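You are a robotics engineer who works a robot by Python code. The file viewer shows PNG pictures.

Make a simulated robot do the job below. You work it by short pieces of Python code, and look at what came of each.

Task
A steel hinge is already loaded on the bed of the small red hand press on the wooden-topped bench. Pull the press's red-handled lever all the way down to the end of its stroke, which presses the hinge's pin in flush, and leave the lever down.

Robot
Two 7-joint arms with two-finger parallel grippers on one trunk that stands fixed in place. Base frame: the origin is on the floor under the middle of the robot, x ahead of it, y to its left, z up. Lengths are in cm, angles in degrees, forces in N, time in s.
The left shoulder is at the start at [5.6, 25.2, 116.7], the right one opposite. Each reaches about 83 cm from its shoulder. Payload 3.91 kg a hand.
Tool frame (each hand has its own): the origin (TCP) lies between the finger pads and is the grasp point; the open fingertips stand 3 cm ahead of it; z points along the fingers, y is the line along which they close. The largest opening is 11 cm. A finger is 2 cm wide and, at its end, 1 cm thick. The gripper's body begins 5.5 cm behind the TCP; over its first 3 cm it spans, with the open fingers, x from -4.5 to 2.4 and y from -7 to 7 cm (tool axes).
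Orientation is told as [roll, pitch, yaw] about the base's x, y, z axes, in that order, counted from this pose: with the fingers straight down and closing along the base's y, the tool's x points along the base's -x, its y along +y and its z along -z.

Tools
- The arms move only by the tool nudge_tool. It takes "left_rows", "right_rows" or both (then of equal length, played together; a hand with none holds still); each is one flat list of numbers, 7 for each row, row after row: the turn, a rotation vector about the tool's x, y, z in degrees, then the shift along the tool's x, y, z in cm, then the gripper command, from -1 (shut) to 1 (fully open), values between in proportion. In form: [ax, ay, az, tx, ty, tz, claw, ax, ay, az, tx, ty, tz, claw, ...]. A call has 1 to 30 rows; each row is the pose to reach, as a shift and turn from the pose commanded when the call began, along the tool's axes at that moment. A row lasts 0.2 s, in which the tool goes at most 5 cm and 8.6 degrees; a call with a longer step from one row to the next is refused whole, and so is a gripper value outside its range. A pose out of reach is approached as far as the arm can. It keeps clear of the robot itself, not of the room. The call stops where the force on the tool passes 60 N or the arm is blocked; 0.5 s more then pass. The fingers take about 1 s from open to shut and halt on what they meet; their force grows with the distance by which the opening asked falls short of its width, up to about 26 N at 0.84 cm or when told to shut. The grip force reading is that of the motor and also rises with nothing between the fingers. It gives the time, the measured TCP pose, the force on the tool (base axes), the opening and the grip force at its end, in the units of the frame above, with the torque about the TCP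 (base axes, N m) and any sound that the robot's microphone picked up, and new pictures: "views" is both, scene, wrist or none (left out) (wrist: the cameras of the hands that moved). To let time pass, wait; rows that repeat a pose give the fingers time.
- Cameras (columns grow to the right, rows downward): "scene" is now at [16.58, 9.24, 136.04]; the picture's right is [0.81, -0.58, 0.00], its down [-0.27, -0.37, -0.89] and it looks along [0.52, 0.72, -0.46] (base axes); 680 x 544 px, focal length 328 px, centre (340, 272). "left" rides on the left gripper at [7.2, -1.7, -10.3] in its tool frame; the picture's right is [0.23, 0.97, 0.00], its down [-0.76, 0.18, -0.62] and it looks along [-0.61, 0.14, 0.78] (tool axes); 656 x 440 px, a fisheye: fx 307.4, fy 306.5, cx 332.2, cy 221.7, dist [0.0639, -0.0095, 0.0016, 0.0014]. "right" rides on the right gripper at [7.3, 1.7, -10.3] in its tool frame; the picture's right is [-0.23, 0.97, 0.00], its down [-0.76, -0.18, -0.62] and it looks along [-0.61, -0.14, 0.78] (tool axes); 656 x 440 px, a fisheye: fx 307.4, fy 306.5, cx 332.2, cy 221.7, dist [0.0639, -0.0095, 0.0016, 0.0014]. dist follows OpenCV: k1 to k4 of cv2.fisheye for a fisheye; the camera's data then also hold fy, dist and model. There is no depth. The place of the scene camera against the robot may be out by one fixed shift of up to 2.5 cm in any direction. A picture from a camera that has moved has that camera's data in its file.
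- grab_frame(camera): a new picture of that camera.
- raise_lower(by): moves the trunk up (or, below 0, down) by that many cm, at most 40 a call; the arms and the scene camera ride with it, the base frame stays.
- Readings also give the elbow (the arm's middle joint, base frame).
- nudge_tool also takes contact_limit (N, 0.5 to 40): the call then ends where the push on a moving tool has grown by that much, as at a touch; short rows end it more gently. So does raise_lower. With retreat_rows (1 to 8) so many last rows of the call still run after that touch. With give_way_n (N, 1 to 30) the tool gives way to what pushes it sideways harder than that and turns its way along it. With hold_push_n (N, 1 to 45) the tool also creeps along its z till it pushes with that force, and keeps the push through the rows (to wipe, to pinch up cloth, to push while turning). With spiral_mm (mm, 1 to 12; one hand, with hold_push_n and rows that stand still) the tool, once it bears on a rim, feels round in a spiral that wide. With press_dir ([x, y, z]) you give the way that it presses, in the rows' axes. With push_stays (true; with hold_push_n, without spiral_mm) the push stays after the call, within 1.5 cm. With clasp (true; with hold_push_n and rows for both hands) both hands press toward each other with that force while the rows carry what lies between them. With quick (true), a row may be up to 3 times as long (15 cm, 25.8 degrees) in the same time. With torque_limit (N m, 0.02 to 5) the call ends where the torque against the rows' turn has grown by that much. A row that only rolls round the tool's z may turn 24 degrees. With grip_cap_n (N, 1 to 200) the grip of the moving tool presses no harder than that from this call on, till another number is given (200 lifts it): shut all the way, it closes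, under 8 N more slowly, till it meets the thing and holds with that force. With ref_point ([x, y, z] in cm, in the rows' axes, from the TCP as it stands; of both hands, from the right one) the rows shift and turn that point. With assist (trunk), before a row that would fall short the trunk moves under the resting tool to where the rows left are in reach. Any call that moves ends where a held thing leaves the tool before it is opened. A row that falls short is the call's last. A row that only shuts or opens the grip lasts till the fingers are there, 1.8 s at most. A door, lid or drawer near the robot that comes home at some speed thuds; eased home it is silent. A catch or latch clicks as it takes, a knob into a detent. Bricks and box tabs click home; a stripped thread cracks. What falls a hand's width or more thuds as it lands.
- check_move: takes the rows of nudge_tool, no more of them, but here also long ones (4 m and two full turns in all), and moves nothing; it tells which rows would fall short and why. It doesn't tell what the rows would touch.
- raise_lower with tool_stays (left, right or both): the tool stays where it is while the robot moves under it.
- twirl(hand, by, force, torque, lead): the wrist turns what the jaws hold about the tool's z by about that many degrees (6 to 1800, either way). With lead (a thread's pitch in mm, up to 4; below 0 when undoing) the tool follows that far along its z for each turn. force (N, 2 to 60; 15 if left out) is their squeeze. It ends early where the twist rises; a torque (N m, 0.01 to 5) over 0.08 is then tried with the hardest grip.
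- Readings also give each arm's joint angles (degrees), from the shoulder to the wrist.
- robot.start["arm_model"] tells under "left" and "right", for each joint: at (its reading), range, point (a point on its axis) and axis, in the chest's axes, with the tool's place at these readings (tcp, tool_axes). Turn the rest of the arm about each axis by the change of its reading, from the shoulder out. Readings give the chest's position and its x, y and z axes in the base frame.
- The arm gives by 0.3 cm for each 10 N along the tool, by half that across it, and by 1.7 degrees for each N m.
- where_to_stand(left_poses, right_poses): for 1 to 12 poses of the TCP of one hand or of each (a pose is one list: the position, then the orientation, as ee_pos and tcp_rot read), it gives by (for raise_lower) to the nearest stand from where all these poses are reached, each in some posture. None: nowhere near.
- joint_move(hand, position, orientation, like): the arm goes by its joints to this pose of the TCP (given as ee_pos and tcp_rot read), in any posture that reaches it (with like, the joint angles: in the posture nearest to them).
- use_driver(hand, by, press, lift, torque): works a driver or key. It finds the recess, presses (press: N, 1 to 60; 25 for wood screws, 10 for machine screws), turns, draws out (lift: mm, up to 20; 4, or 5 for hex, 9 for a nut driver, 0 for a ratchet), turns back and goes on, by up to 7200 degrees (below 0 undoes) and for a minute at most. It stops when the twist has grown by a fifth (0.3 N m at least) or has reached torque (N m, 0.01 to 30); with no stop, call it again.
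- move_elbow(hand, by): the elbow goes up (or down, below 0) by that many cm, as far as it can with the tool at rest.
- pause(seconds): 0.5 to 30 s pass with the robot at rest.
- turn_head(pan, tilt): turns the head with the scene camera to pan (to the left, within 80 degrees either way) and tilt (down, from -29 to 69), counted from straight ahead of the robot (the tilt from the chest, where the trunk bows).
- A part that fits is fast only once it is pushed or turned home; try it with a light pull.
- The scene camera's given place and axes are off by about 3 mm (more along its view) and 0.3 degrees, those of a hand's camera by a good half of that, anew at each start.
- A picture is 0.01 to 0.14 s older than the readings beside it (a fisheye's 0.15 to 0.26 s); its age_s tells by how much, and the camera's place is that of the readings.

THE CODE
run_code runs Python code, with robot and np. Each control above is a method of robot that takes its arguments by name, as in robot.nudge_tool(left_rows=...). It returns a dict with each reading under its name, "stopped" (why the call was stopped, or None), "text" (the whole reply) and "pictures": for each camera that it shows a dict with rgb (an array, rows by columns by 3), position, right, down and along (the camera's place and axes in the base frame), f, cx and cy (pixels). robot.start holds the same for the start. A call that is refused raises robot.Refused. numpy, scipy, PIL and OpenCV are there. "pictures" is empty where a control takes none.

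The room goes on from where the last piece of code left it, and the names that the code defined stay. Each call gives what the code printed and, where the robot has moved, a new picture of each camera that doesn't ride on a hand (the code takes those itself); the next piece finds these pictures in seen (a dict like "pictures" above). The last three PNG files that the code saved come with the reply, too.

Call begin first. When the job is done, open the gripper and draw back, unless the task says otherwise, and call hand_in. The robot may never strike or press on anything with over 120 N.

Request:
begin()

```text
The code runs in /workdir/runs/start0.
clock: 0.0
left_ee_pos: [42.06, 45.39, 130.35]
left_tcp_rot: [0.0, 0.0, 0.0]
left_wrist_force: [0.5, -0.1, 0.2]
left_wrist_torque: [0.01, -0.03, 0.0]
left_gripper_width: 10.99
left_gripper_force: 0.1
left_joint angles: [11.2, 132.0, 29.6, 79.7, 129.7, -106.4, 11.5]
left_elbow: [12.82, 49.04, 138.77]
right_ee_pos: [41.74, -34.5, 125.61]
right_tcp_rot: [0.1, -0.1, 0.1]
right_wrist_force: [-0.5, 0.5, 0.0]
right_wrist_torque: [0.0, 0.04, 0.0]
right_gripper_width: 10.97
right_gripper_force: 0.0
right_joint angles: [6.8, 132.8, 38.5, 97.6, 132.6, -96.9, 31.4]
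right_elbow: [14.97, -48.41, 138.86]
trunk travel left (down, up): [-42.8, 8.7]
chest position: [3.76, -0.03, 117.44]
chest axes: [[0.9152, -0.0002, -0.4029], [0.0002, 1.0, 0.0], [0.4029, -0.0001, 0.9152]]
head pan, tilt: [54.5, 27.4]
at 0 s; pictures: scene
```

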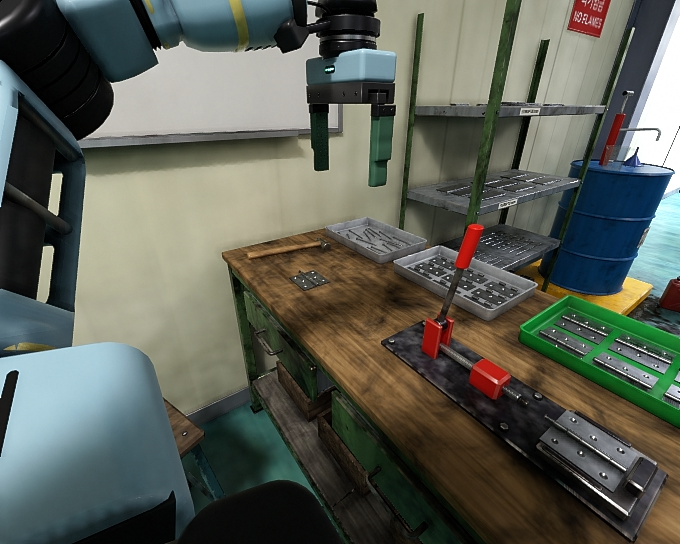

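```python
import json
from PIL import Image
print({k:v for k,v in robot.start.items() if k not in('pictures','text')})
p=robot.start['pictures']['scene']
print({k:v for k,v in p.items() if k!='rgb'})
s0=p
Image.fromarray(p['rgb']).crop((360,200,680,544)).resize((960,1032),Image.LANCZOS).save('a.png')
r=robot.grab_frame(camera='left')
l0=r['pictures']['left']
print({k:v for k,v in l0.items() if k!='rgb'})
Image.fromarray(l0['rgb']).save('b.png')
r=robot.grab_frame(camera='right')
r0=r['pictures']['right']
Image.fromarray(r0['rgb']).save('c.png')
```

```text
{'stopped': None, 'clock': 0.0, 'left_ee_pos': [42.06, 45.39, 130.35], 'left_tcp_rot': [0.0, 0.0, 0.0], 'left_wrist_force': [0.5, -0.1, 0.2], 'left_wrist_torque': [0.01, -0.03, 0.0], 'left_gripper_width': 10.99, 'left_gripper_force': 0.1, 'left_joint angles': [11.2, 132.0, 29.6, 79.7, 129.7, -106.4, 11.5], 'left_elbow': [12.82, 49.04, 138.77], 'right_ee_pos': [41.74, -34.5, 125.61], 'right_tcp_rot': [0.1, -0.1, 0.1], 'right_wrist_force': [-0.5, 0.5, 0.0], 'right_wrist_torque': [0.0, 0.04, 0.0], 'right_gripper_width': 10.97, 'right_gripper_force': 0.0, 'right_joint angles': [6.8, 132.8, 38.5, 97.6, 132.6, -96.9, 31.4], 'right_elbow': [14.97, -48.41, 138.86], 'trunk travel left (down, up)': [-42.8, 8.7], 'chest position': [3.76, -0.03, 117.44], 'chest axes': [[0.9152, -0.0002, -0.4029], [0.0002, 1.0, 0.0], [0.4029, -0.0001, 0.9152]], 'head pan, tilt': [54.5, 27.4], 'arm_model': {'left': {'at': [11.17, 132.0, 29.57, 79.67, 129.66, -106.43, 11.51], 'range': [[-66.0, 170.0], [-23.0, 147.0], [-147.0, 147.0], [2.0, 144.0], [-164.0, 164.0], [-115.0, 115.0], [-172.0, 172.0]], 'point': [[2.0, 18.2, 0.0], [2.0, 25.2, 0.0], [0.71, 32.62, 6.55], [0.03, 48.94, 23.43], [6.56, 49.43, 31.35], [22.15, 45.43, 44.67], [24.37, 45.43, 39.63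]], 'axis': [[0.0, -1.0, 0.0], [0.981, 0.0, 0.1938], [0.1296, -0.7432, -0.6564], [0.6094, 0.582, -0.5385], [-0.7462, 0.1916, -0.6375], [-0.1827, -0.9799, -0.0805], [-0.4029, -0.0001, 0.9152]], 'slides': [False, False, False, False, False, False, False], 'tcp': [29.81, 45.43, 27.28], 'tool_axes': [[-0.9152, 0.0001, -0.4029], [0.0001, 1.0, 0.0001], [0.4029, 0.0001, -0.9152]]}, 'right': {'at': [6.8, 132.83, 38.51, 97.62, 132.61, -96.89, 31.41], 'range': [[-66.0, 170.0], [-23.0, 147.0], [-147.0, 147.0], [2.0, 144.0], [-164.0, 164.0], [-115.0, 115.0], [-172.0, 172.0]], 'point': [[2.0, -18.2, 0.0], [2.0, -25.2, 0.0], [1.2, -32.52, 6.74], [1.49, -48.34, 24.1], [8.69, -45.27, 30.77], [23.88, -34.47, 40.2], [26.1, -34.47, 35.17]], 'axis': [[0.0, -1.0, 0.0], [-0.993, 0.0, -0.1183], [-0.0804, -0.7334, 0.6751], [-0.6862, 0.532, 0.4961], [0.7272, 0.5169, 0.4517], [0.4765, -0.8538, 0.2099], [0.4032, 0.0001, -0.9151]], 'slides': [False, False, False, False, False, False, False], 'tcp': [31.54, -34.47, 22.82], 'tool_axes': [[-0.9151, 0.0006, -0.4032], [0.0005, 1.0, 0.0003], [0.4032, 0.0001, -0.9151]]}}}
{'position': array([ 16.58,   9.24, 136.04]), 'right': array([ 0.8136, -0.5814,  0.    ]), 'down': array([-0.2675, -0.3743, -0.8879]), 'along': array([ 0.5162,  0.7224, -0.4601]), 'f': 327.5, 'cx': 340.0, 'cy': 272.0, 'age_s': 0.025}
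{'position': array([ 34.88,  43.74, 140.85]), 'right': array([-0.2257,  0.9742,  0.0013]), 'down': array([0.7616, 0.1756, 0.6238]), 'along': array([ 0.6075,  0.1417, -0.7816]), 'f': 307.4, 'cx': 332.2, 'cy': 221.7, 'fy': 306.5, 'dist': array([ 0.0639, -0.0095,  0.0016,  0.0014]), 'model': 'fisheye', 'age_s': 0.242}
at 0 s; pictures: a.png, b.png, c.png
```

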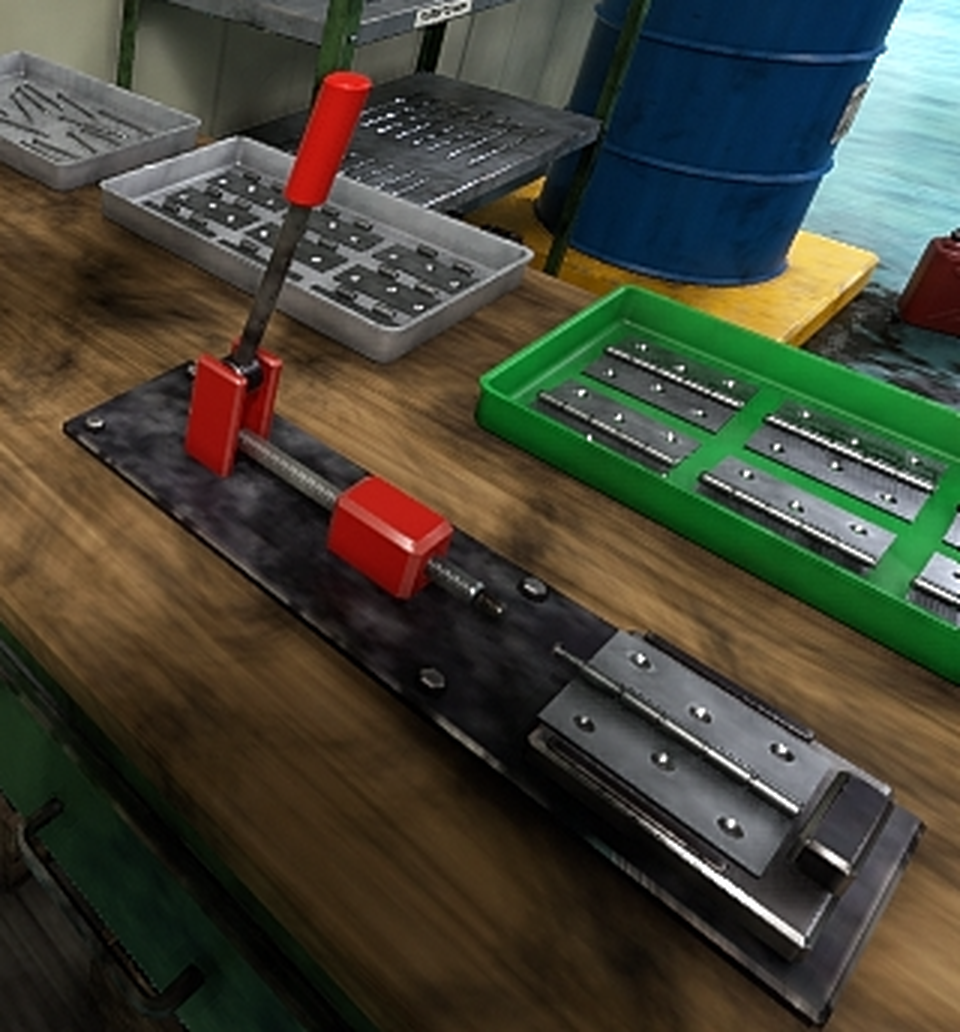

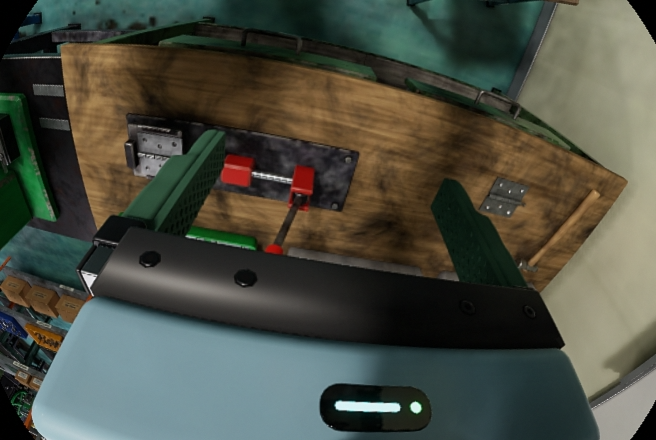

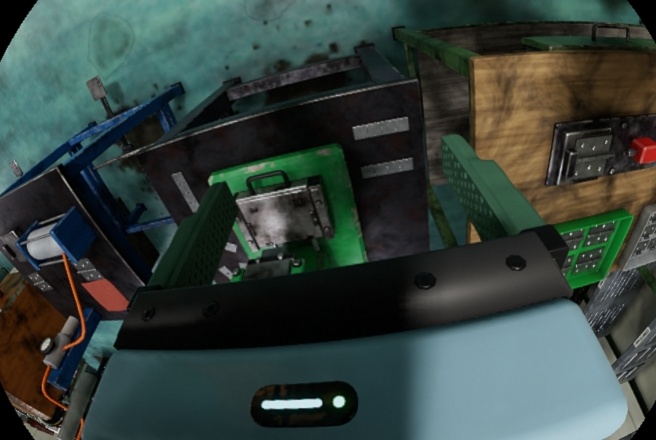

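```python
import cv2
from scipy.spatial.transform import Rotation as Rot
def ray(p,u,v):
    if p.get('model')=='fisheye':
        K=np.array([[p['f'],0,p['cx']],[0,p['fy'],p['cy']],[0,0,1.]])
        x,y=cv2.fisheye.undistortPoints(np.array([[[u,v]]],float),K,np.array(p['dist'],float))[0,0]
    else:
        x,y=(u-p['cx'])/p['f'],(v-p['cy'])/p['f']
    d=x*np.array(p['right'])+y*np.array(p['down'])+np.array(p['along'])
    return np.array(p['position'],float),d/np.linalg.norm(d)
def proj(p,X):
    d=np.array(X,float)-p['position']
    c=np.array([d@p['right'],d@p['down'],d@p['along']])
    if p.get('model')=='fisheye':
        r=np.hypot(c[0],c[1]);th=np.arctan2(r,c[2]);k=p['dist']
        td=th*(1+k[0]*th**2+k[1]*th**4+k[2]*th**6+k[3]*th**8)
        return np.array([p['cx']+p['f']*td*c[0]/r,p['cy']+p['fy']*td*c[1]/r])
    return np.array([p['cx']+p['f']*c[0]/c[2],p['cy']+p['f']*c[1]/c[2]])
def tri(*obs):
    A=np.zeros((3,3));b=np.zeros(3);rs=[]
    for p,u,v in obs:
        o,d=ray(p,u,v);M=np.eye(3)-np.outer(d,d);A+=M;b+=M@o;rs.append((o,M))
    X=np.linalg.solve(A,b)
    return X.round(2),[round(float(np.linalg.norm(M@(X-o))),2) for o,M in rs]
def onz(p,u,v,z):
    o,d=ray(p,u,v);return (o+d*(z-o[2])/d[2]).round(2)
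def onx(p,u,v,x):
    o,d=ray(p,u,v);return (o+d*(x-o[0])/d[0]).round(2)
def crop(p,box,s,name):
    im=Image.fromarray(p['rgb']).crop(box);im.resize((im.width*s,im.height*s),Image.LANCZOS).save(name)
print('pivot',tri((s0,440,323),(l0,299,198)))
print('handle low',tri((s0,463,266),(l0,274,249)))
print('bolt',tri((s0,391,341),(l0,348,159)))
print('plate c',tri((s0,381,342),(l0,359,151)))
print('plate c2',tri((s0,634,541),(l0,127,114)))
print('hinge loose',tri((s0,310,280),(l0,504,197)))
crop(l0,(110,90,390,270),4,'a.png')
```

```text
pivot (array([68.84, 44.84, 92.3 ]), [0.44, 0.44])
handle low (array([ 68.88,  42.09, 107.35]), [0.63, 0.63])
bolt (array([62.32, 53.07, 84.9 ]), [0.56, 0.56])
plate c (array([60.48, 54.8 , 84.3 ]), [0.73, 0.73])
plate c2 (array([60.92,  4.83, 83.95]), [0.54, 0.54])
hinge loose (array([62.93, 92.52, 83.97]), [0.81, 0.81])
at 0 s; pictures: a.png
```

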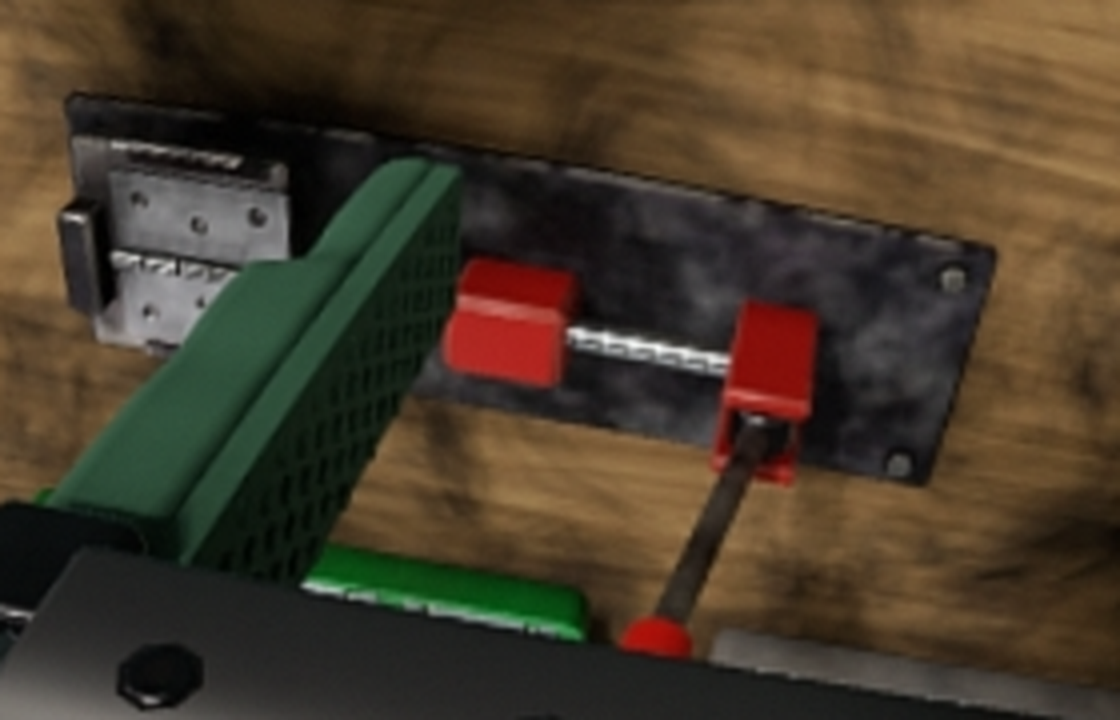

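```python
R0=np.diag([-1.,1,-1])
def Rm(rpy): return Rot.from_euler('xyz',rpy,degrees=True).as_matrix()@R0
def rpy(R): return Rot.from_matrix(R@R0.T).as_euler('xyz',degrees=True)
st=dict(robot.start)
def upd(r):
    for k,v in r.items():
        if k not in('pictures','text'): st[k]=v
    return r
def cur(): return np.array(st['left_ee_pos'],float),Rm(st['left_tcp_rot'])
def rows_for(poses,g,base=None):
    p0,Rc=base or cur();out=[]
    for i,(p,R) in enumerate(poses):
        gi=g[i] if hasattr(g,'__len__') else g
        out+=list(Rot.from_matrix(Rc.T@R).as_rotvec(degrees=True))+list(Rc.T@(np.array(p)-p0))+[gi]
    return [float(x) for x in out]
def line(p1,R1,step=3,astep=6,base=None):
    p0,Rc=base or cur();p1=np.array(p1,float)
    rv=Rot.from_matrix(Rc.T@R1).as_rotvec()
    n=int(max(1,np.ceil(np.linalg.norm(p1-p0)/step),np.ceil(np.degrees(np.linalg.norm(rv))/astep)))
    return [(p0+(p1-p0)*k/n,Rc@Rot.from_rotvec(rv*k/n).as_matrix()) for k in range(1,n+1)]
def show(r):
    print({k:r.get(k) for k in('stopped','clock','left_ee_pos','left_tcp_rot','left_wrist_force','left_wrist_torque','left_gripper_width','left_gripper_force','left_joint angles','left_elbow','chest position')})
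    for l in r['text'].split('\n'):
        if any(w in l.lower() for w in('sound','heard','short','click','thud')): print('  >>',l)
print('top',onx(s0,476,227,68.85),'low',onx(s0,463,266,68.85),'pivot',onx(s0,440,323,68.85))
PV=np.array([68.85,44.8,92.0])
def lever_pose(th,r,beta=0,flip=False,PV=PV):
    # th: lever angle from vertical toward +y ; beta: approach turned from +x toward the +y tangent
    t=np.radians(th);a=np.array([0,np.sin(t),np.cos(t)]);tg=np.array([0,np.cos(t),-np.sin(t)])
    b=np.radians(beta);z=np.cos(b)*np.array([1.,0,0])+np.sin(b)*tg
    x=a if flip else -a
    return PV+r*a,np.column_stack([x,np.cross(z,x),z])
for flip in(False,True):
  for beta in(0,20,40):
    ps=[lever_pose(t,20,beta,flip) for t in(-10,20,50,80,100)]
    r=robot.where_to_stand(left_poses=[list(map(float,p))+list(map(float,rpy(R))) for p,R in ps])
    print(flip,beta,r['text'])
```

```text
top [ 68.85  40.48 116.2 ] low [ 68.85  41.54 107.98] pivot [68.85 44.42 92.78]
False 0 by: -30.0
False 20 by: -20.0
False 40 by: -30.0
True 0 by: -30.0
True 20 by: -20.0
True 40 by: -30.0
at 0 s; pictures: scene
```

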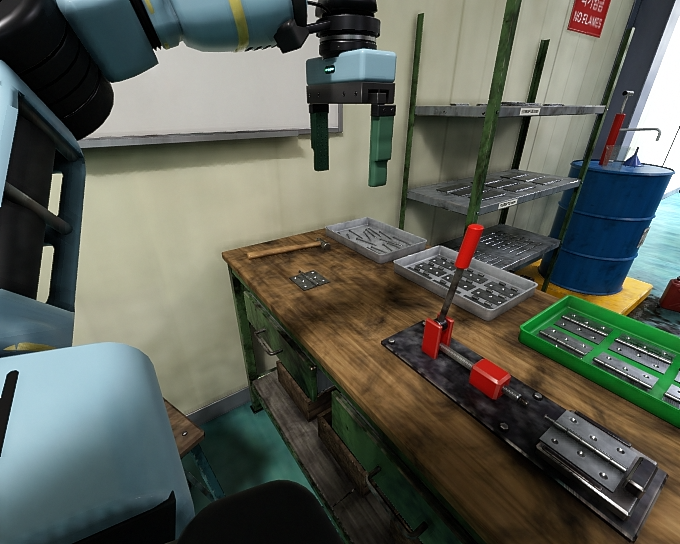

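```python
r=upd(robot.turn_head(pan=-30,tilt=35));s1=r['pictures']['scene'];Image.fromarray(s1['rgb']).save('a.png')
r=upd(robot.turn_head(pan=5,tilt=55));s2=r['pictures']['scene'];Image.fromarray(s2['rgb']).save('b.png')
r=upd(robot.turn_head(pan=35,tilt=25));s3=r['pictures']['scene'];crop(s3,(200,150,520,450),3,'c.png')
print({k:v for k,v in s3.items() if k!='rgb'})
print('bench edge',onz(s0,222,252,83.6),onz(s0,480,540,83.6))
```

```text
{'position': array([ 19.39,   6.57, 136.5 ]), 'right': array([ 0.5723, -0.82  ,  0.    ]), 'down': array([-0.3474, -0.2425, -0.9058]), 'along': array([ 0.7428,  0.5184, -0.4237]), 'f': 327.5, 'cx': 340.0, 'cy': 272.0, 'age_s': 0.044}
bench edge [ 47.51 132.59  83.6 ] [45.09 16.64 83.6 ]
at 5 s; pictures: scene, a.png, b.png, c.png
```

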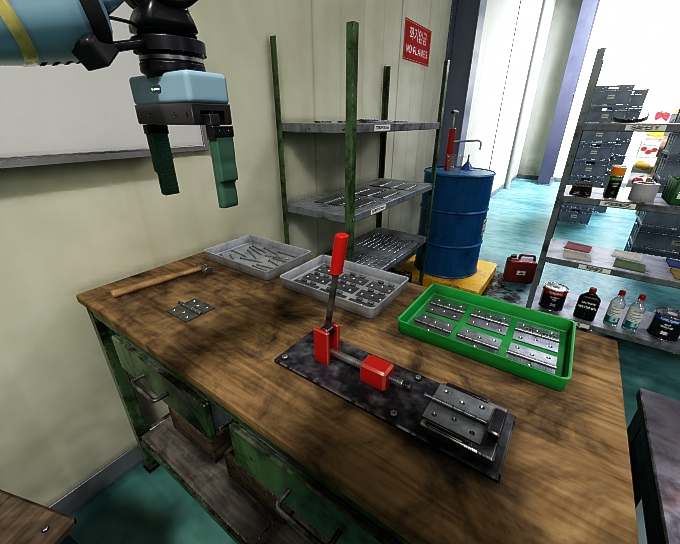

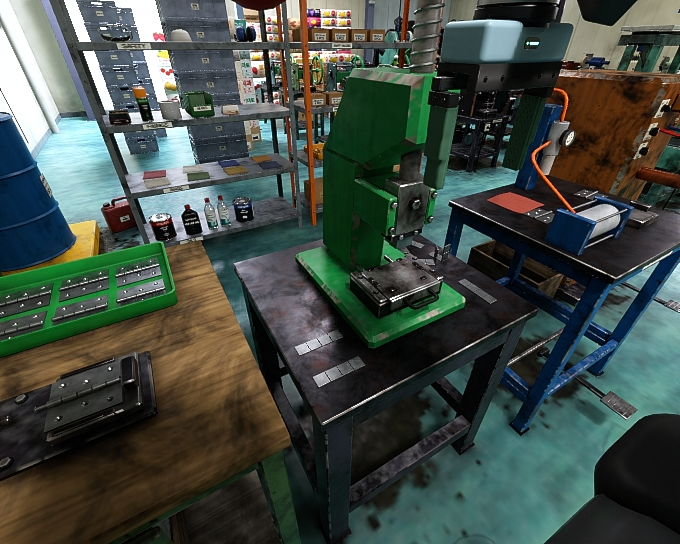

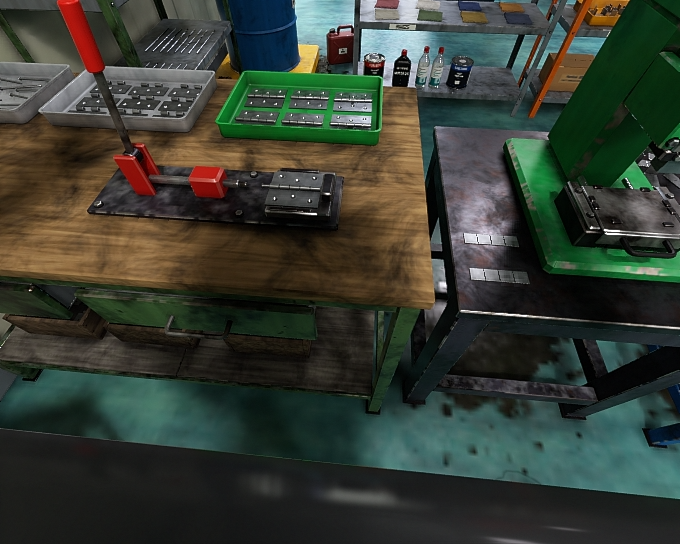

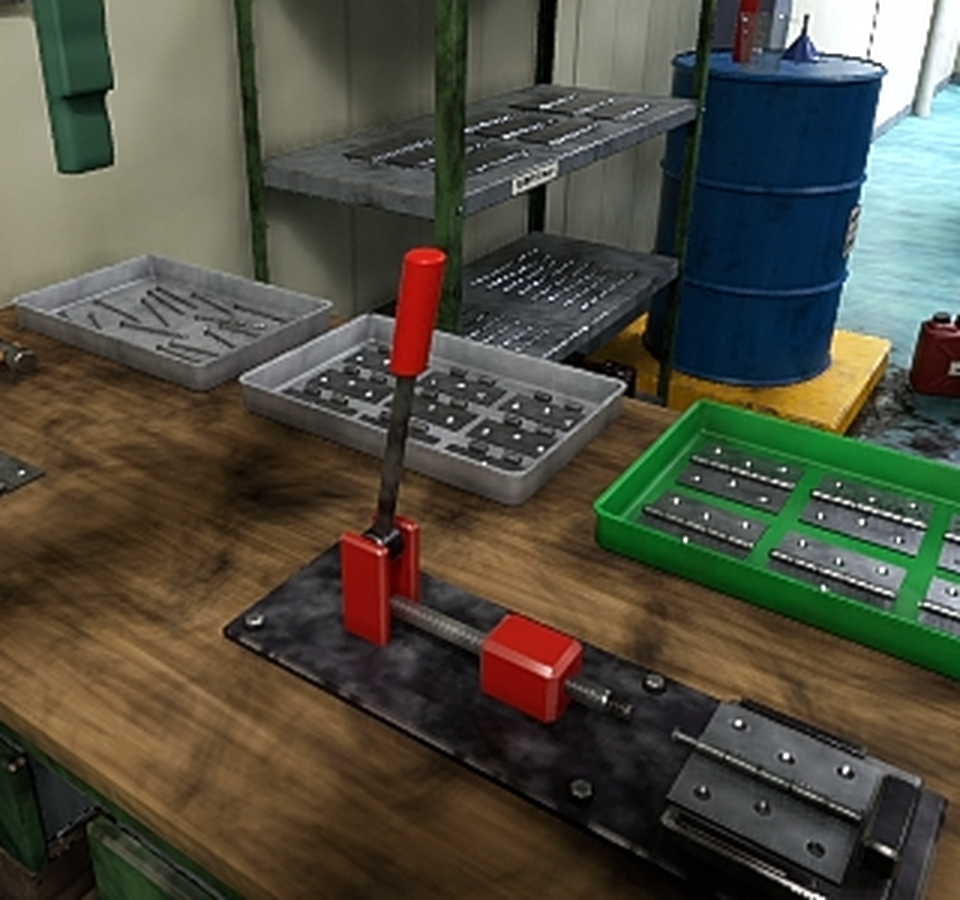

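```python
r=upd(robot.raise_lower(by=-20));print(r['text'])
r=robot.grab_frame(camera='left');l1=r['pictures']['left'];crop(l1,(0,0,656,440),2,'a.png')
```

```text
clock: 7.8
left_ee_pos: [41.89, 45.3, 110.57]
left_tcp_rot: [0.1, -0.3, -0.1]
left_wrist_force: [0.0, -0.9, 0.5]
left_wrist_torque: [0.01, 0.01, 0.03]
left_gripper_width: 10.99
left_gripper_force: 0.1
left_joint angles: [31.1, 125.6, 31.4, 88.0, 127.1, -110.0, 17.0]
left_elbow: [14.43, 51.46, 117.53]
right_ee_pos: [41.69, -34.55, 105.78]
right_tcp_rot: [0.1, -0.1, 0.0]
right_wrist_force: [0.7, -0.3, -0.1]
right_wrist_torque: [-0.02, 0.01, 0.0]
right_gripper_width: 10.97
right_gripper_force: 0.0
right_joint angles: [27.8, 129.4, 35.5, 105.4, 133.8, -97.3, 34.5]
right_elbow: [15.49, -49.62, 118.58]
trunk travel left (down, up): [-22.8, 28.7]
chest position: [7.81, 0.06, 98.07]
chest axes: [[0.7946, 0.0, -0.6071], [0.0, 1.0, 0.0], [0.6071, 0.0, 0.7946]]
head pan, tilt: [34.9, 25.1]
at 8 s; pictures: scene, a.png
```

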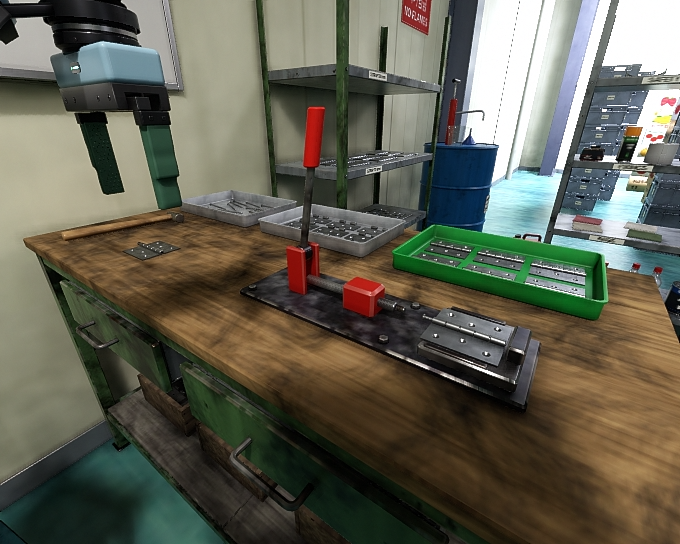

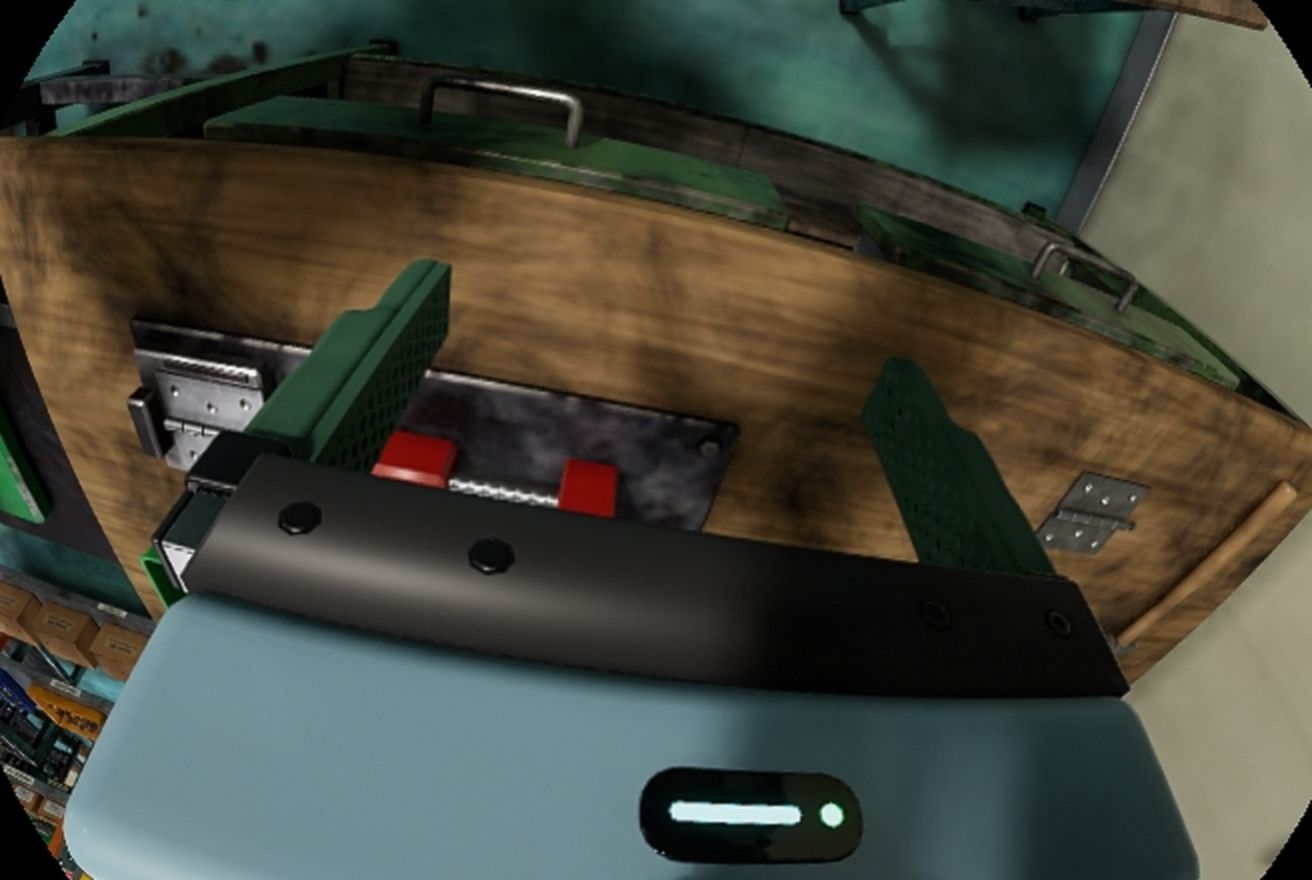

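```python
s4=seen['scene'];crop(s4,(230,90,560,420),3,'a.png')
for flip in (False,True):
  for beta in (0,20,30):
    pg,Rg=lever_pose(-10,20,beta,flip)
    pre=pg-14*Rg[:,2]
    poses=[(pre,Rg),(pg,Rg)]+[lever_pose(t,20,beta,flip) for t in range(0,101,10)]
    r=robot.check_move(left_rows=rows_for(poses,1));print(flip,beta,r['text'],'\n')
```

```text
False 0 every row is in reach 

False 20 every row is in reach 

False 30 every row is in reach 

True 0 left hand would fall short: row 3 (row 3: the arm is stretched; short by 2.6 cm and 254.0 degrees; another posture of the arm reaches the last pose; with assist the robot looks for a place from which the rows are in reach) 

True 20 every row is in reach 

True 30 every row is in reach
at 8 s; pictures: scene, a.png
```

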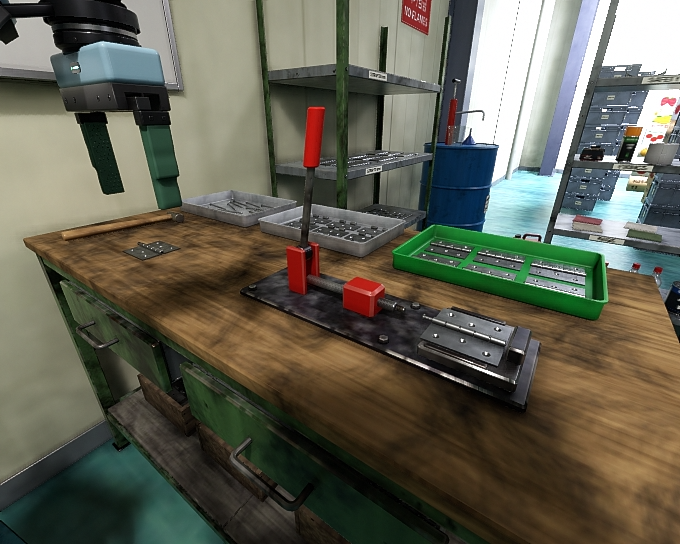

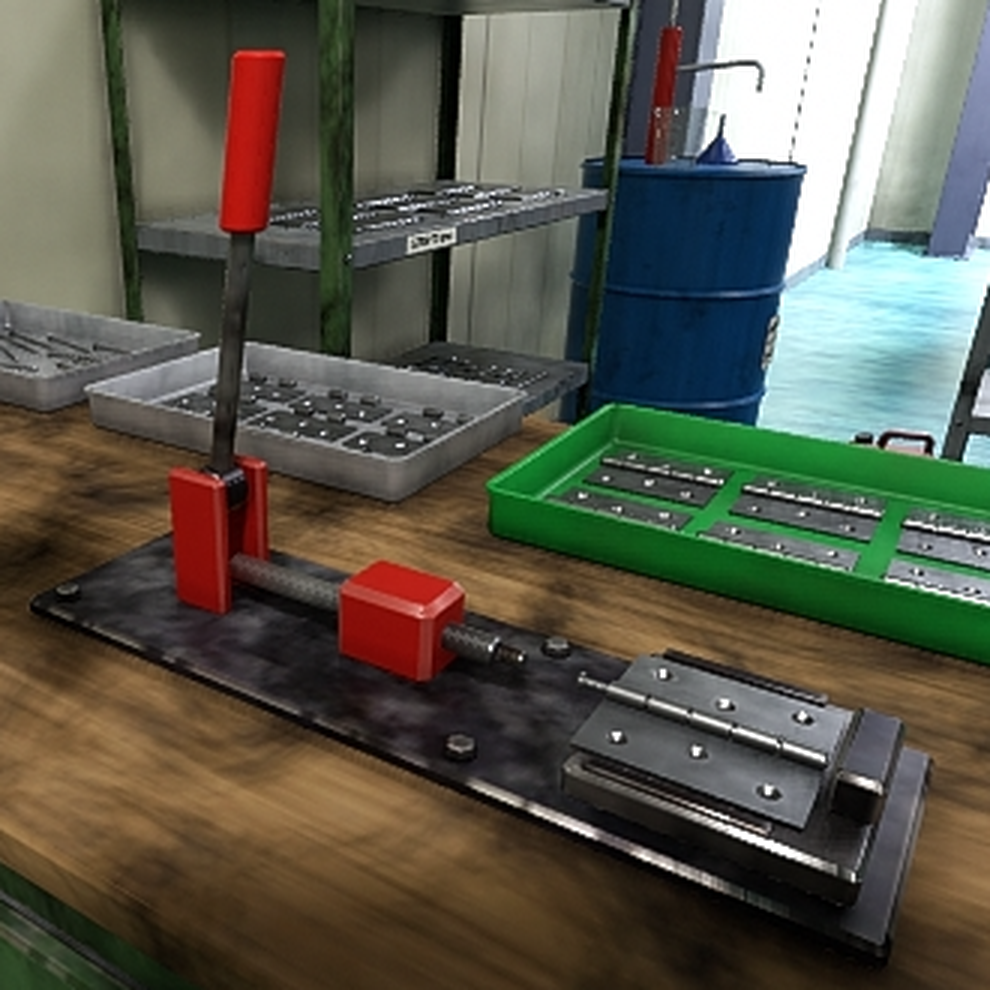

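```python
BETA=25
pg,Rg=lever_pose(-10,20,BETA)
pre=pg-14*Rg[:,2]
poses=line(pre,Rg,step=2,astep=5)
print(robot.check_move(left_rows=rows_for(poses,1))['text'],len(poses))
r=upd(robot.nudge_tool(left_rows=rows_for(poses,1),views='both'));show(r)
l2=r['pictures']['left'];crop(l2,(0,0,656,440),2,'a.png')
```

```text
every row is in reach 19
{'stopped': None, 'clock': 12.6, 'left_ee_pos': [56.27, 35.77, 110.45], 'left_tcp_rot': [114.3, -80.2, -89.3], 'left_wrist_force': [-0.4, -0.1, 0.8], 'left_wrist_torque': [-0.03, -0.01, 0.03], 'left_gripper_width': 10.99, 'left_gripper_force': 0.1, 'left_joint angles': [20.4, 131.4, 28.8, 130.9, 26.0, -78.3, 102.8], 'left_elbow': [19.04, 49.05, 118.04], 'chest position': [7.84, 0.06, 98.02]}
at 13 s; pictures: scene, a.png
```

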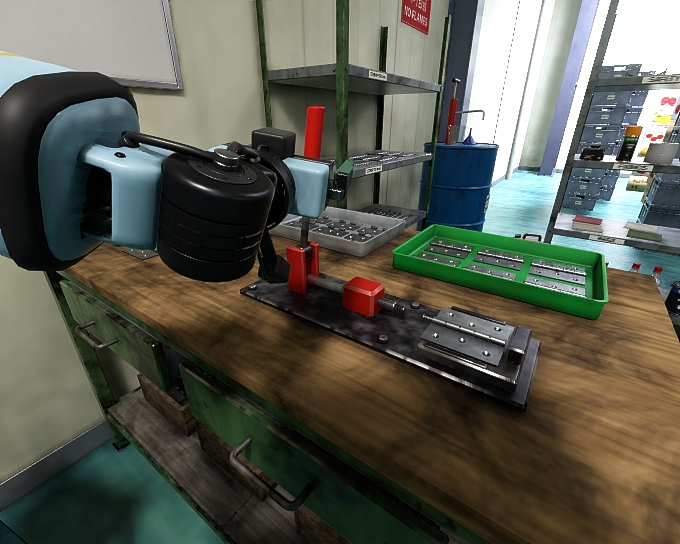

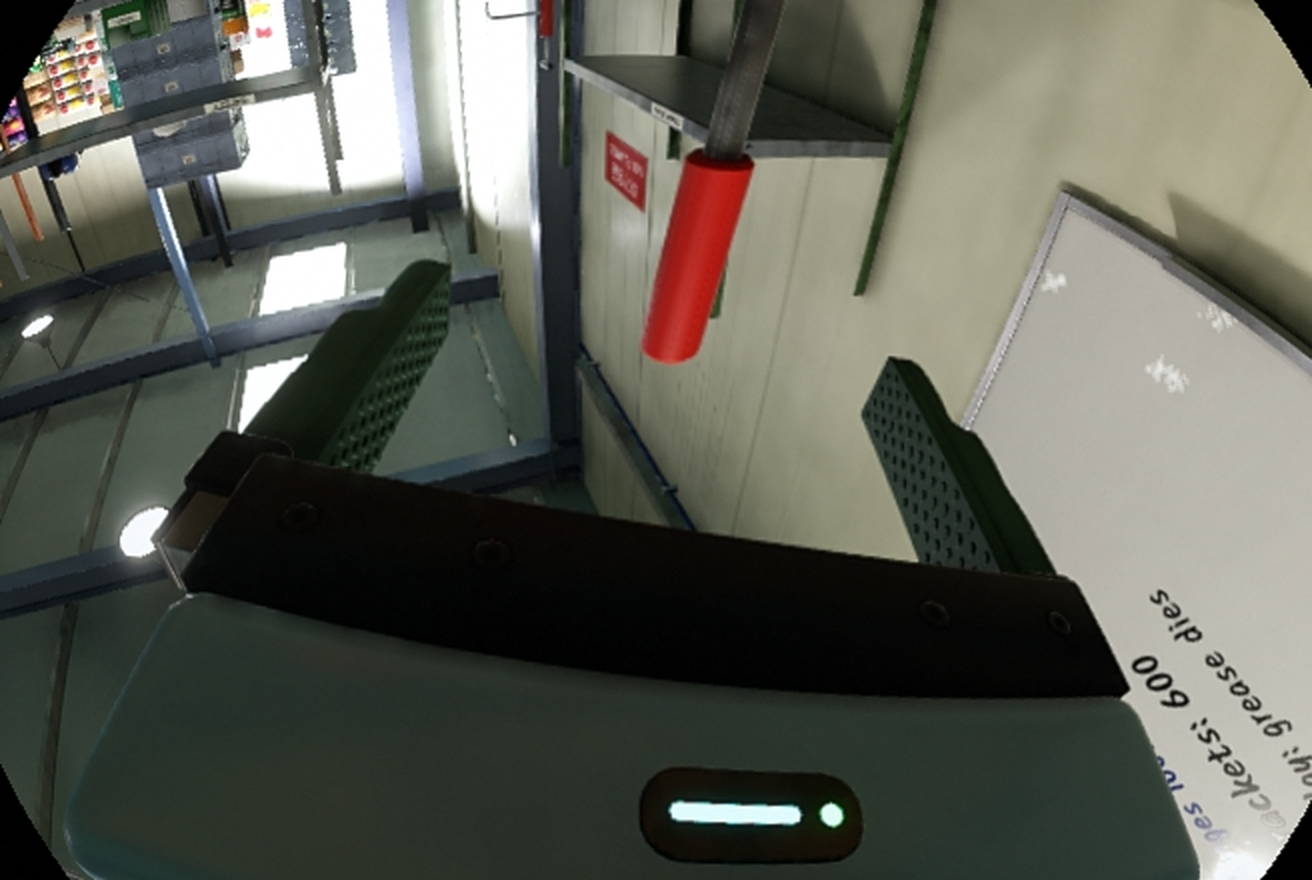

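```python
def go(p,R,g=1,step=2.5,astep=6,**k):
    poses=line(p,R,step,astep)
    rows=rows_for(poses,g)
    t=robot.check_move(left_rows=rows)['text']
    if 'every row' not in t: print(t);return None
    r=upd(robot.nudge_tool(left_rows=rows,**k));show(r);return r
def look():
    robot.pause(seconds=0.5)
    return robot.grab_frame(camera='left')['pictures']['left']
l2=look()
go([57,37,103],Rm([0,-55,20]));l3=look();crop(l3,(0,0,656,440),2,'a.png')
go([57,52,103],Rm([0,-55,-10]));l4=look();crop(l4,(0,0,656,440),2,'b.png')
```

```text
{'stopped': None, 'clock': 14.9, 'left_ee_pos': [57.05, 36.97, 103.07], 'left_tcp_rot': [0.0, -54.8, 20.1], 'left_wrist_force': [0.5, -0.3, -0.3], 'left_wrist_torque': [-0.01, -0.01, -0.03], 'left_gripper_width': 10.99, 'left_gripper_force': 0.1, 'left_joint angles': [20.6, 127.9, 31.8, 119.1, 71.6, -62.5, 81.2], 'left_elbow': [18.06, 50.25, 116.75], 'chest position': [7.85, 0.07, 98.02]}
{'stopped': None, 'clock': 17.3, 'left_ee_pos': [56.85, 51.9, 103.03], 'left_tcp_rot': [-0.1, -55.2, -9.8], 'left_wrist_force': [0.5, -0.4, 0.1], 'left_wrist_torque': [-0.02, -0.01, -0.01], 'left_gripper_width': 10.99, 'left_gripper_force': 0.1, 'left_joint angles': [31.2, 99.4, 27.0, 97.3, 100.2, -53.9, 2.8], 'left_elbow': [12.56, 57.82, 103.48], 'chest position': [7.84, 0.06, 98.02]}
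at 18 s; pictures: scene, a.png, b.png
```

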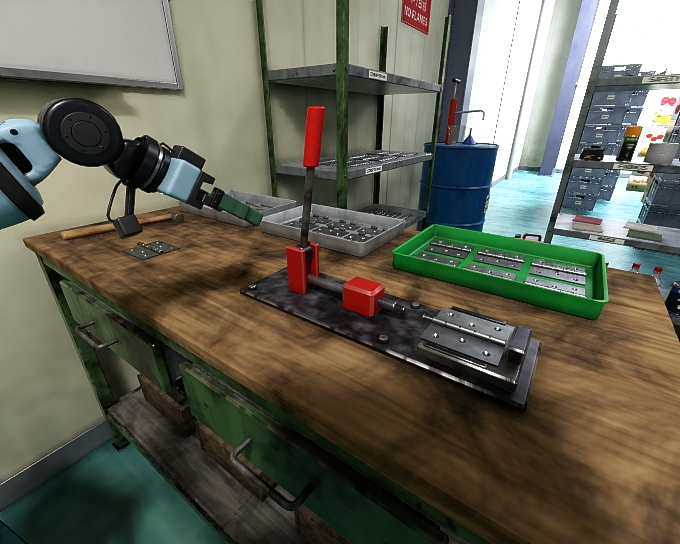

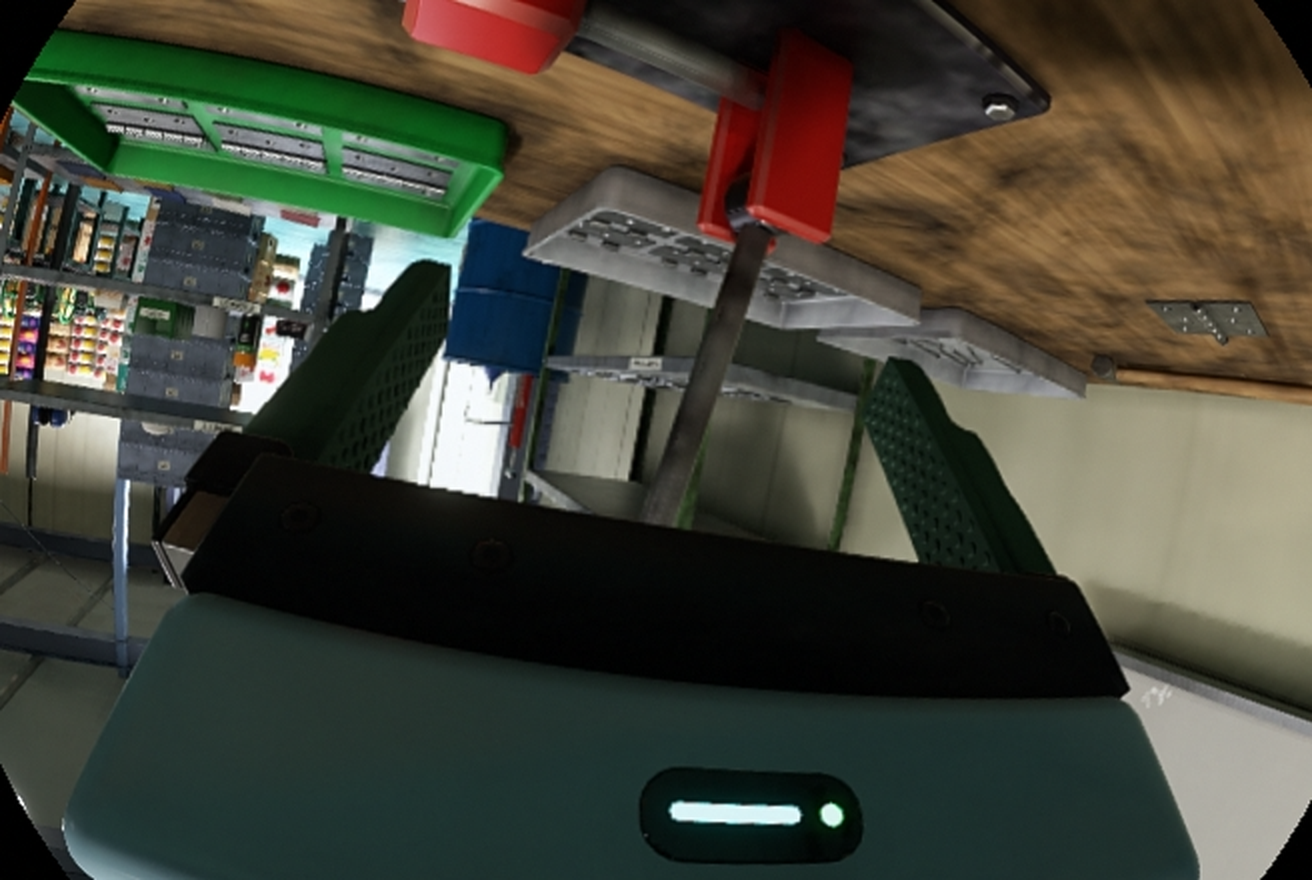

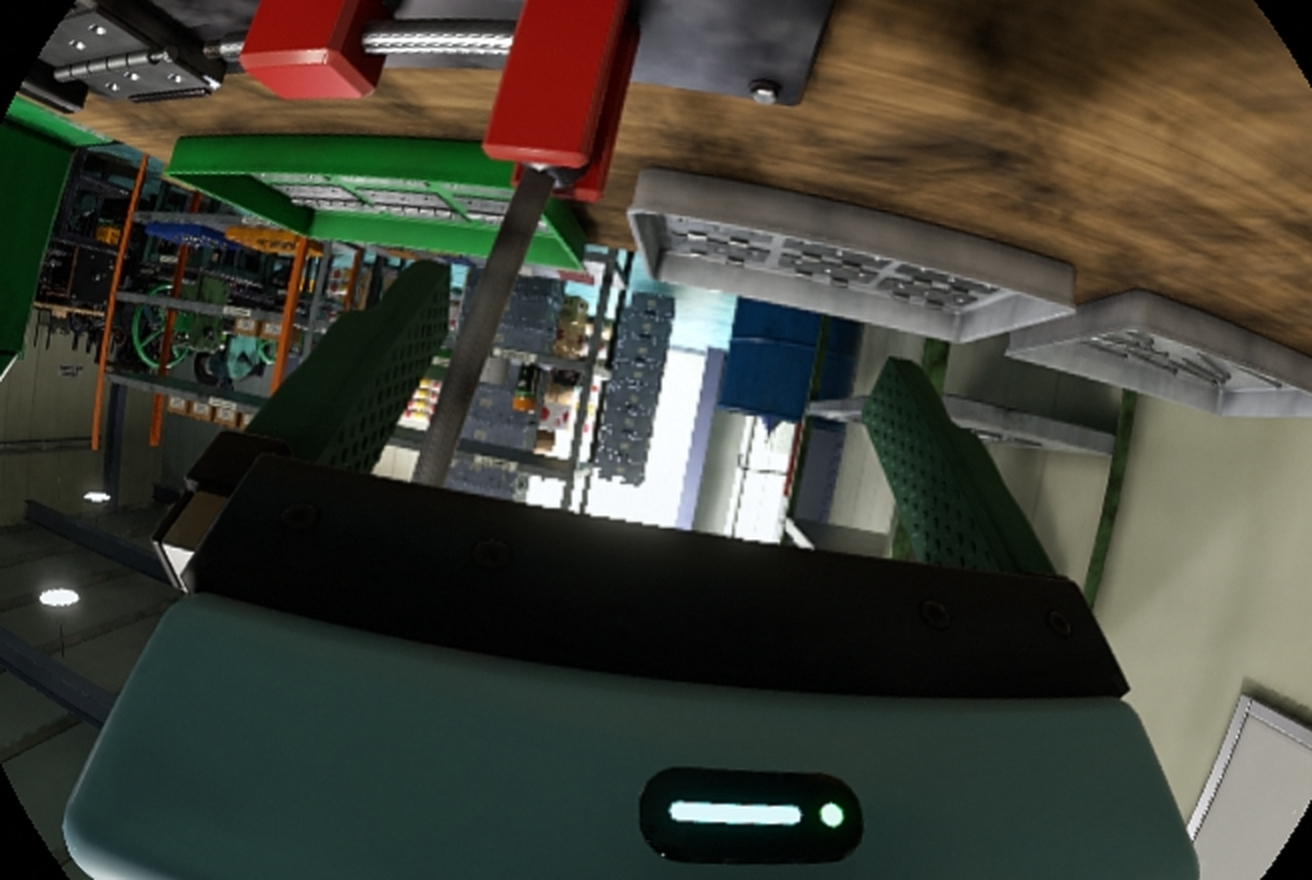

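```python
h=lambda p,u,v:(p,u/2-0.25,v/2-0.25)
print('far bolt',tri(h(l3,998,108),h(l4,765,92),(l0,110+899/4,90+463/4)))
print('near cheek top -y',tri(h(l3,750,214),h(l4,485,152),(l0,110+728/4,90+402/4)))
print('near cheek top +y',tri(h(l3,829,241),h(l4,585,165),(l0,110+810/4,90+413/4)))
print('rod base',tri(h(l3,757,228),h(l4,540,171),(l0,110+756/4,90+437/4)))
print('plate corner far',tri(h(l3,1050,104),h(l4,799,104),(l0,110+924/4,90+487/4)))
# lever axis from planes
def plane(p,a,b):
    o,d1=ray(*h(p,*a));_,d2=ray(*h(p,*b));n=np.cross(d1,d2);return o,n/np.linalg.norm(n)
pl=[plane(l3,(755,235),(660,515)),plane(l4,(538,178),(429,478)),plane(l2,(762,5),(670,350))]
for z in(91,93,100,108,112,116):
    A=np.array([n[:2] for o,n in pl]);b=np.array([n@o-n[2]*z for o,n in pl])
    xy=np.linalg.lstsq(A,b,rcond=None)[0];print(z,xy.round(2),(A@xy-b).round(2))
print('handle',onx(*h(l2,720,160),68.5),onx(*h(l2,670,350),68.5))
print('plate edge',onz(l0,359,151,84.3),onz(l0,127,114,84.3), onz(*h(l1,738,427),84.3),onz(*h(l1,133,321),84.3))
print(tri((l0,359,151),h(l1,738,427)),tri((l0,127,114),h(l1,133,321)))
crop(l3,(330,0,450,140),8,'a.png')
```

```text
far bolt (array([65.33, 52.74, 89.64]), [5.17, 1.01, 4.27])
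near cheek top -y (array([65.15, 43.33, 94.95]), [0.07, 0.18, 0.16])
near cheek top +y (array([64.94, 47.14, 94.95]), [0.09, 0.07, 0.06])
rod base (array([66.96, 44.92, 94.72]), [0.04, 0.09, 0.1])
plate corner far (array([63.92, 53.69, 90.72]), [6.56, 1.06, 5.69])
91 [66.99 45.48] [ 0.05 -0.   -0.05]
93 [66.98 45.15] [ 0.05 -0.   -0.04]
100 [66.94 44.  ] [ 0.04 -0.   -0.03]
108 [66.89 42.68] [ 0.02 -0.   -0.02]
112 [66.87 42.03] [ 0.02 -0.   -0.02]
116 [66.84 41.37] [ 0.01 -0.   -0.01]
handle [ 68.5   43.48 109.3 ] [ 68.5   42.09 118.12]
plate edge [59.8  55.13 84.3 ] [60.27  5.53 84.3 ] [60.51 55.41 84.3 ] [60.64  5.38 84.3 ]
(array([58.65, 54.59, 86.93]), [0.02, 0.02]) (array([60.03,  6.09, 85.03]), [0.11, 0.11])
at 18 s; pictures: a.png
```

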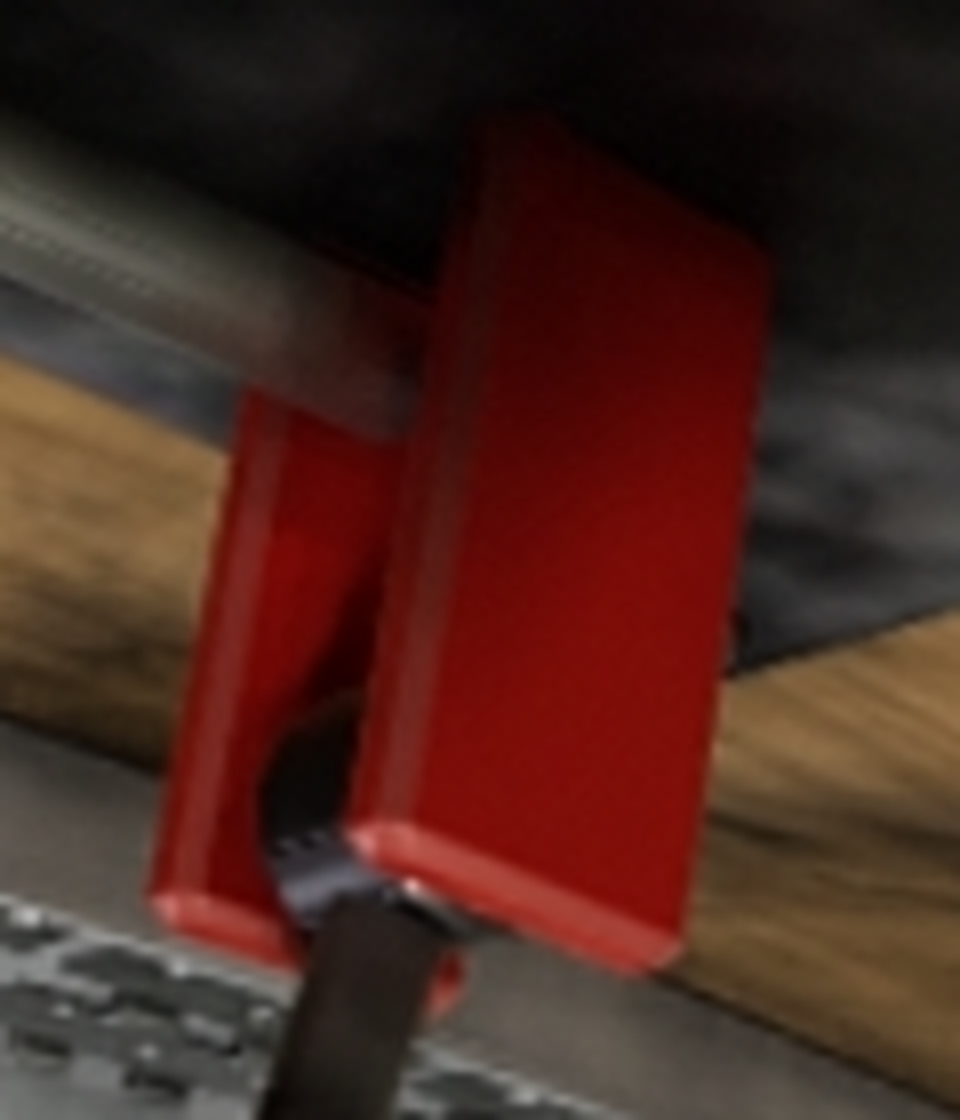

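```python
print('near bolt',tri(h(l3,998,108),(l0,110+952/4,90+278/4),h(l1,709,446)))
print('far bolt',tri(h(l4,765,92),(l0,110+899/4,90+463/4)))
print('near corner',tri(h(l3,1050,104),(l0,359,151),h(l1,738,427)))
print('handle',onx(*h(l2,720,160),66.9),onx(*h(l2,670,350),66.9))
print('tray',tri(h(l3,525,255),h(l4,630,212)),tri(h(l3,919,322),h(l4,1074,310)))
PV=np.array([66.9,45.17,93.0]);TH0=-9.4;RG=20.5
pg,Rg=lever_pose(TH0,RG,BETA,PV=PV);print(pg)
go([55,38,108],Rm([0,-70,15]))
go(pg-9*Rg[:,2],Rg);l5=look();crop(l5,(0,0,656,440),2,'a.png')
im=cv2.resize(l5['rgb'],None,fx=2,fy=2,interpolation=cv2.INTER_CUBIC)
for rr in(10,16,20.5,24.5):
    q=proj(l5,lever_pose(TH0,rr,PV=PV)[0]);cv2.circle(im,(int(q[0]*2+.5),int(q[1]*2+.5)),4,(0,255,255),-1)
Image.fromarray(im).save('a.png')
```

```text
near bolt (array([61.21, 53.14, 86.41]), [0.08, 0.05, 0.08])
far bolt (array([72.63, 53.07, 86.52]), [0.06, 0.06])
near corner (array([59.39, 54.87, 85.73]), [0.12, 0.19, 0.12])
handle [ 66.9   42.53 108.78] [ 66.9   41.25 116.92]
tray (array([96.82, 42.99, 89.28]), [2.95, 2.95]) (array([87.94, 80.43, 88.9 ]), [0.03, 0.03])
[ 66.9         41.82181777 113.22472931]
{'stopped': None, 'clock': 19.5, 'left_ee_pos': [54.9, 37.97, 107.77], 'left_tcp_rot': [0.7, -69.9, 14.4], 'left_wrist_force': [-1.1, -0.3, 0.1], 'left_wrist_torque': [-0.03, 0.04, 0.0], 'left_gripper_width': 10.99, 'left_gripper_force': 0.1, 'left_joint angles': [28.5, 118.2, 31.1, 126.6, 56.3, -62.6, 80.5], 'left_elbow': [14.6, 53.89, 113.28], 'chest position': [7.84, 0.06, 98.02]}
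{'stopped': None, 'clock': 20.8, 'left_ee_pos': [58.91, 37.98, 112.79], 'left_tcp_rot': [114.4, -80.3, -89.5], 'left_wrist_force': [-0.1, -1.1, 0.0], 'left_wrist_torque': [0.02, 0.06, 0.01], 'left_gripper_width': 10.99, 'left_gripper_force': 0.0, 'left_joint angles': [18.1, 128.2, 32.3, 123.2, 26.0, -72.5, 96.1], 'left_elbow': [18.99, 50.41, 116.83], 'chest position': [7.83, 0.06, 98.02]}
at 21 s; pictures: scene, a.png
```

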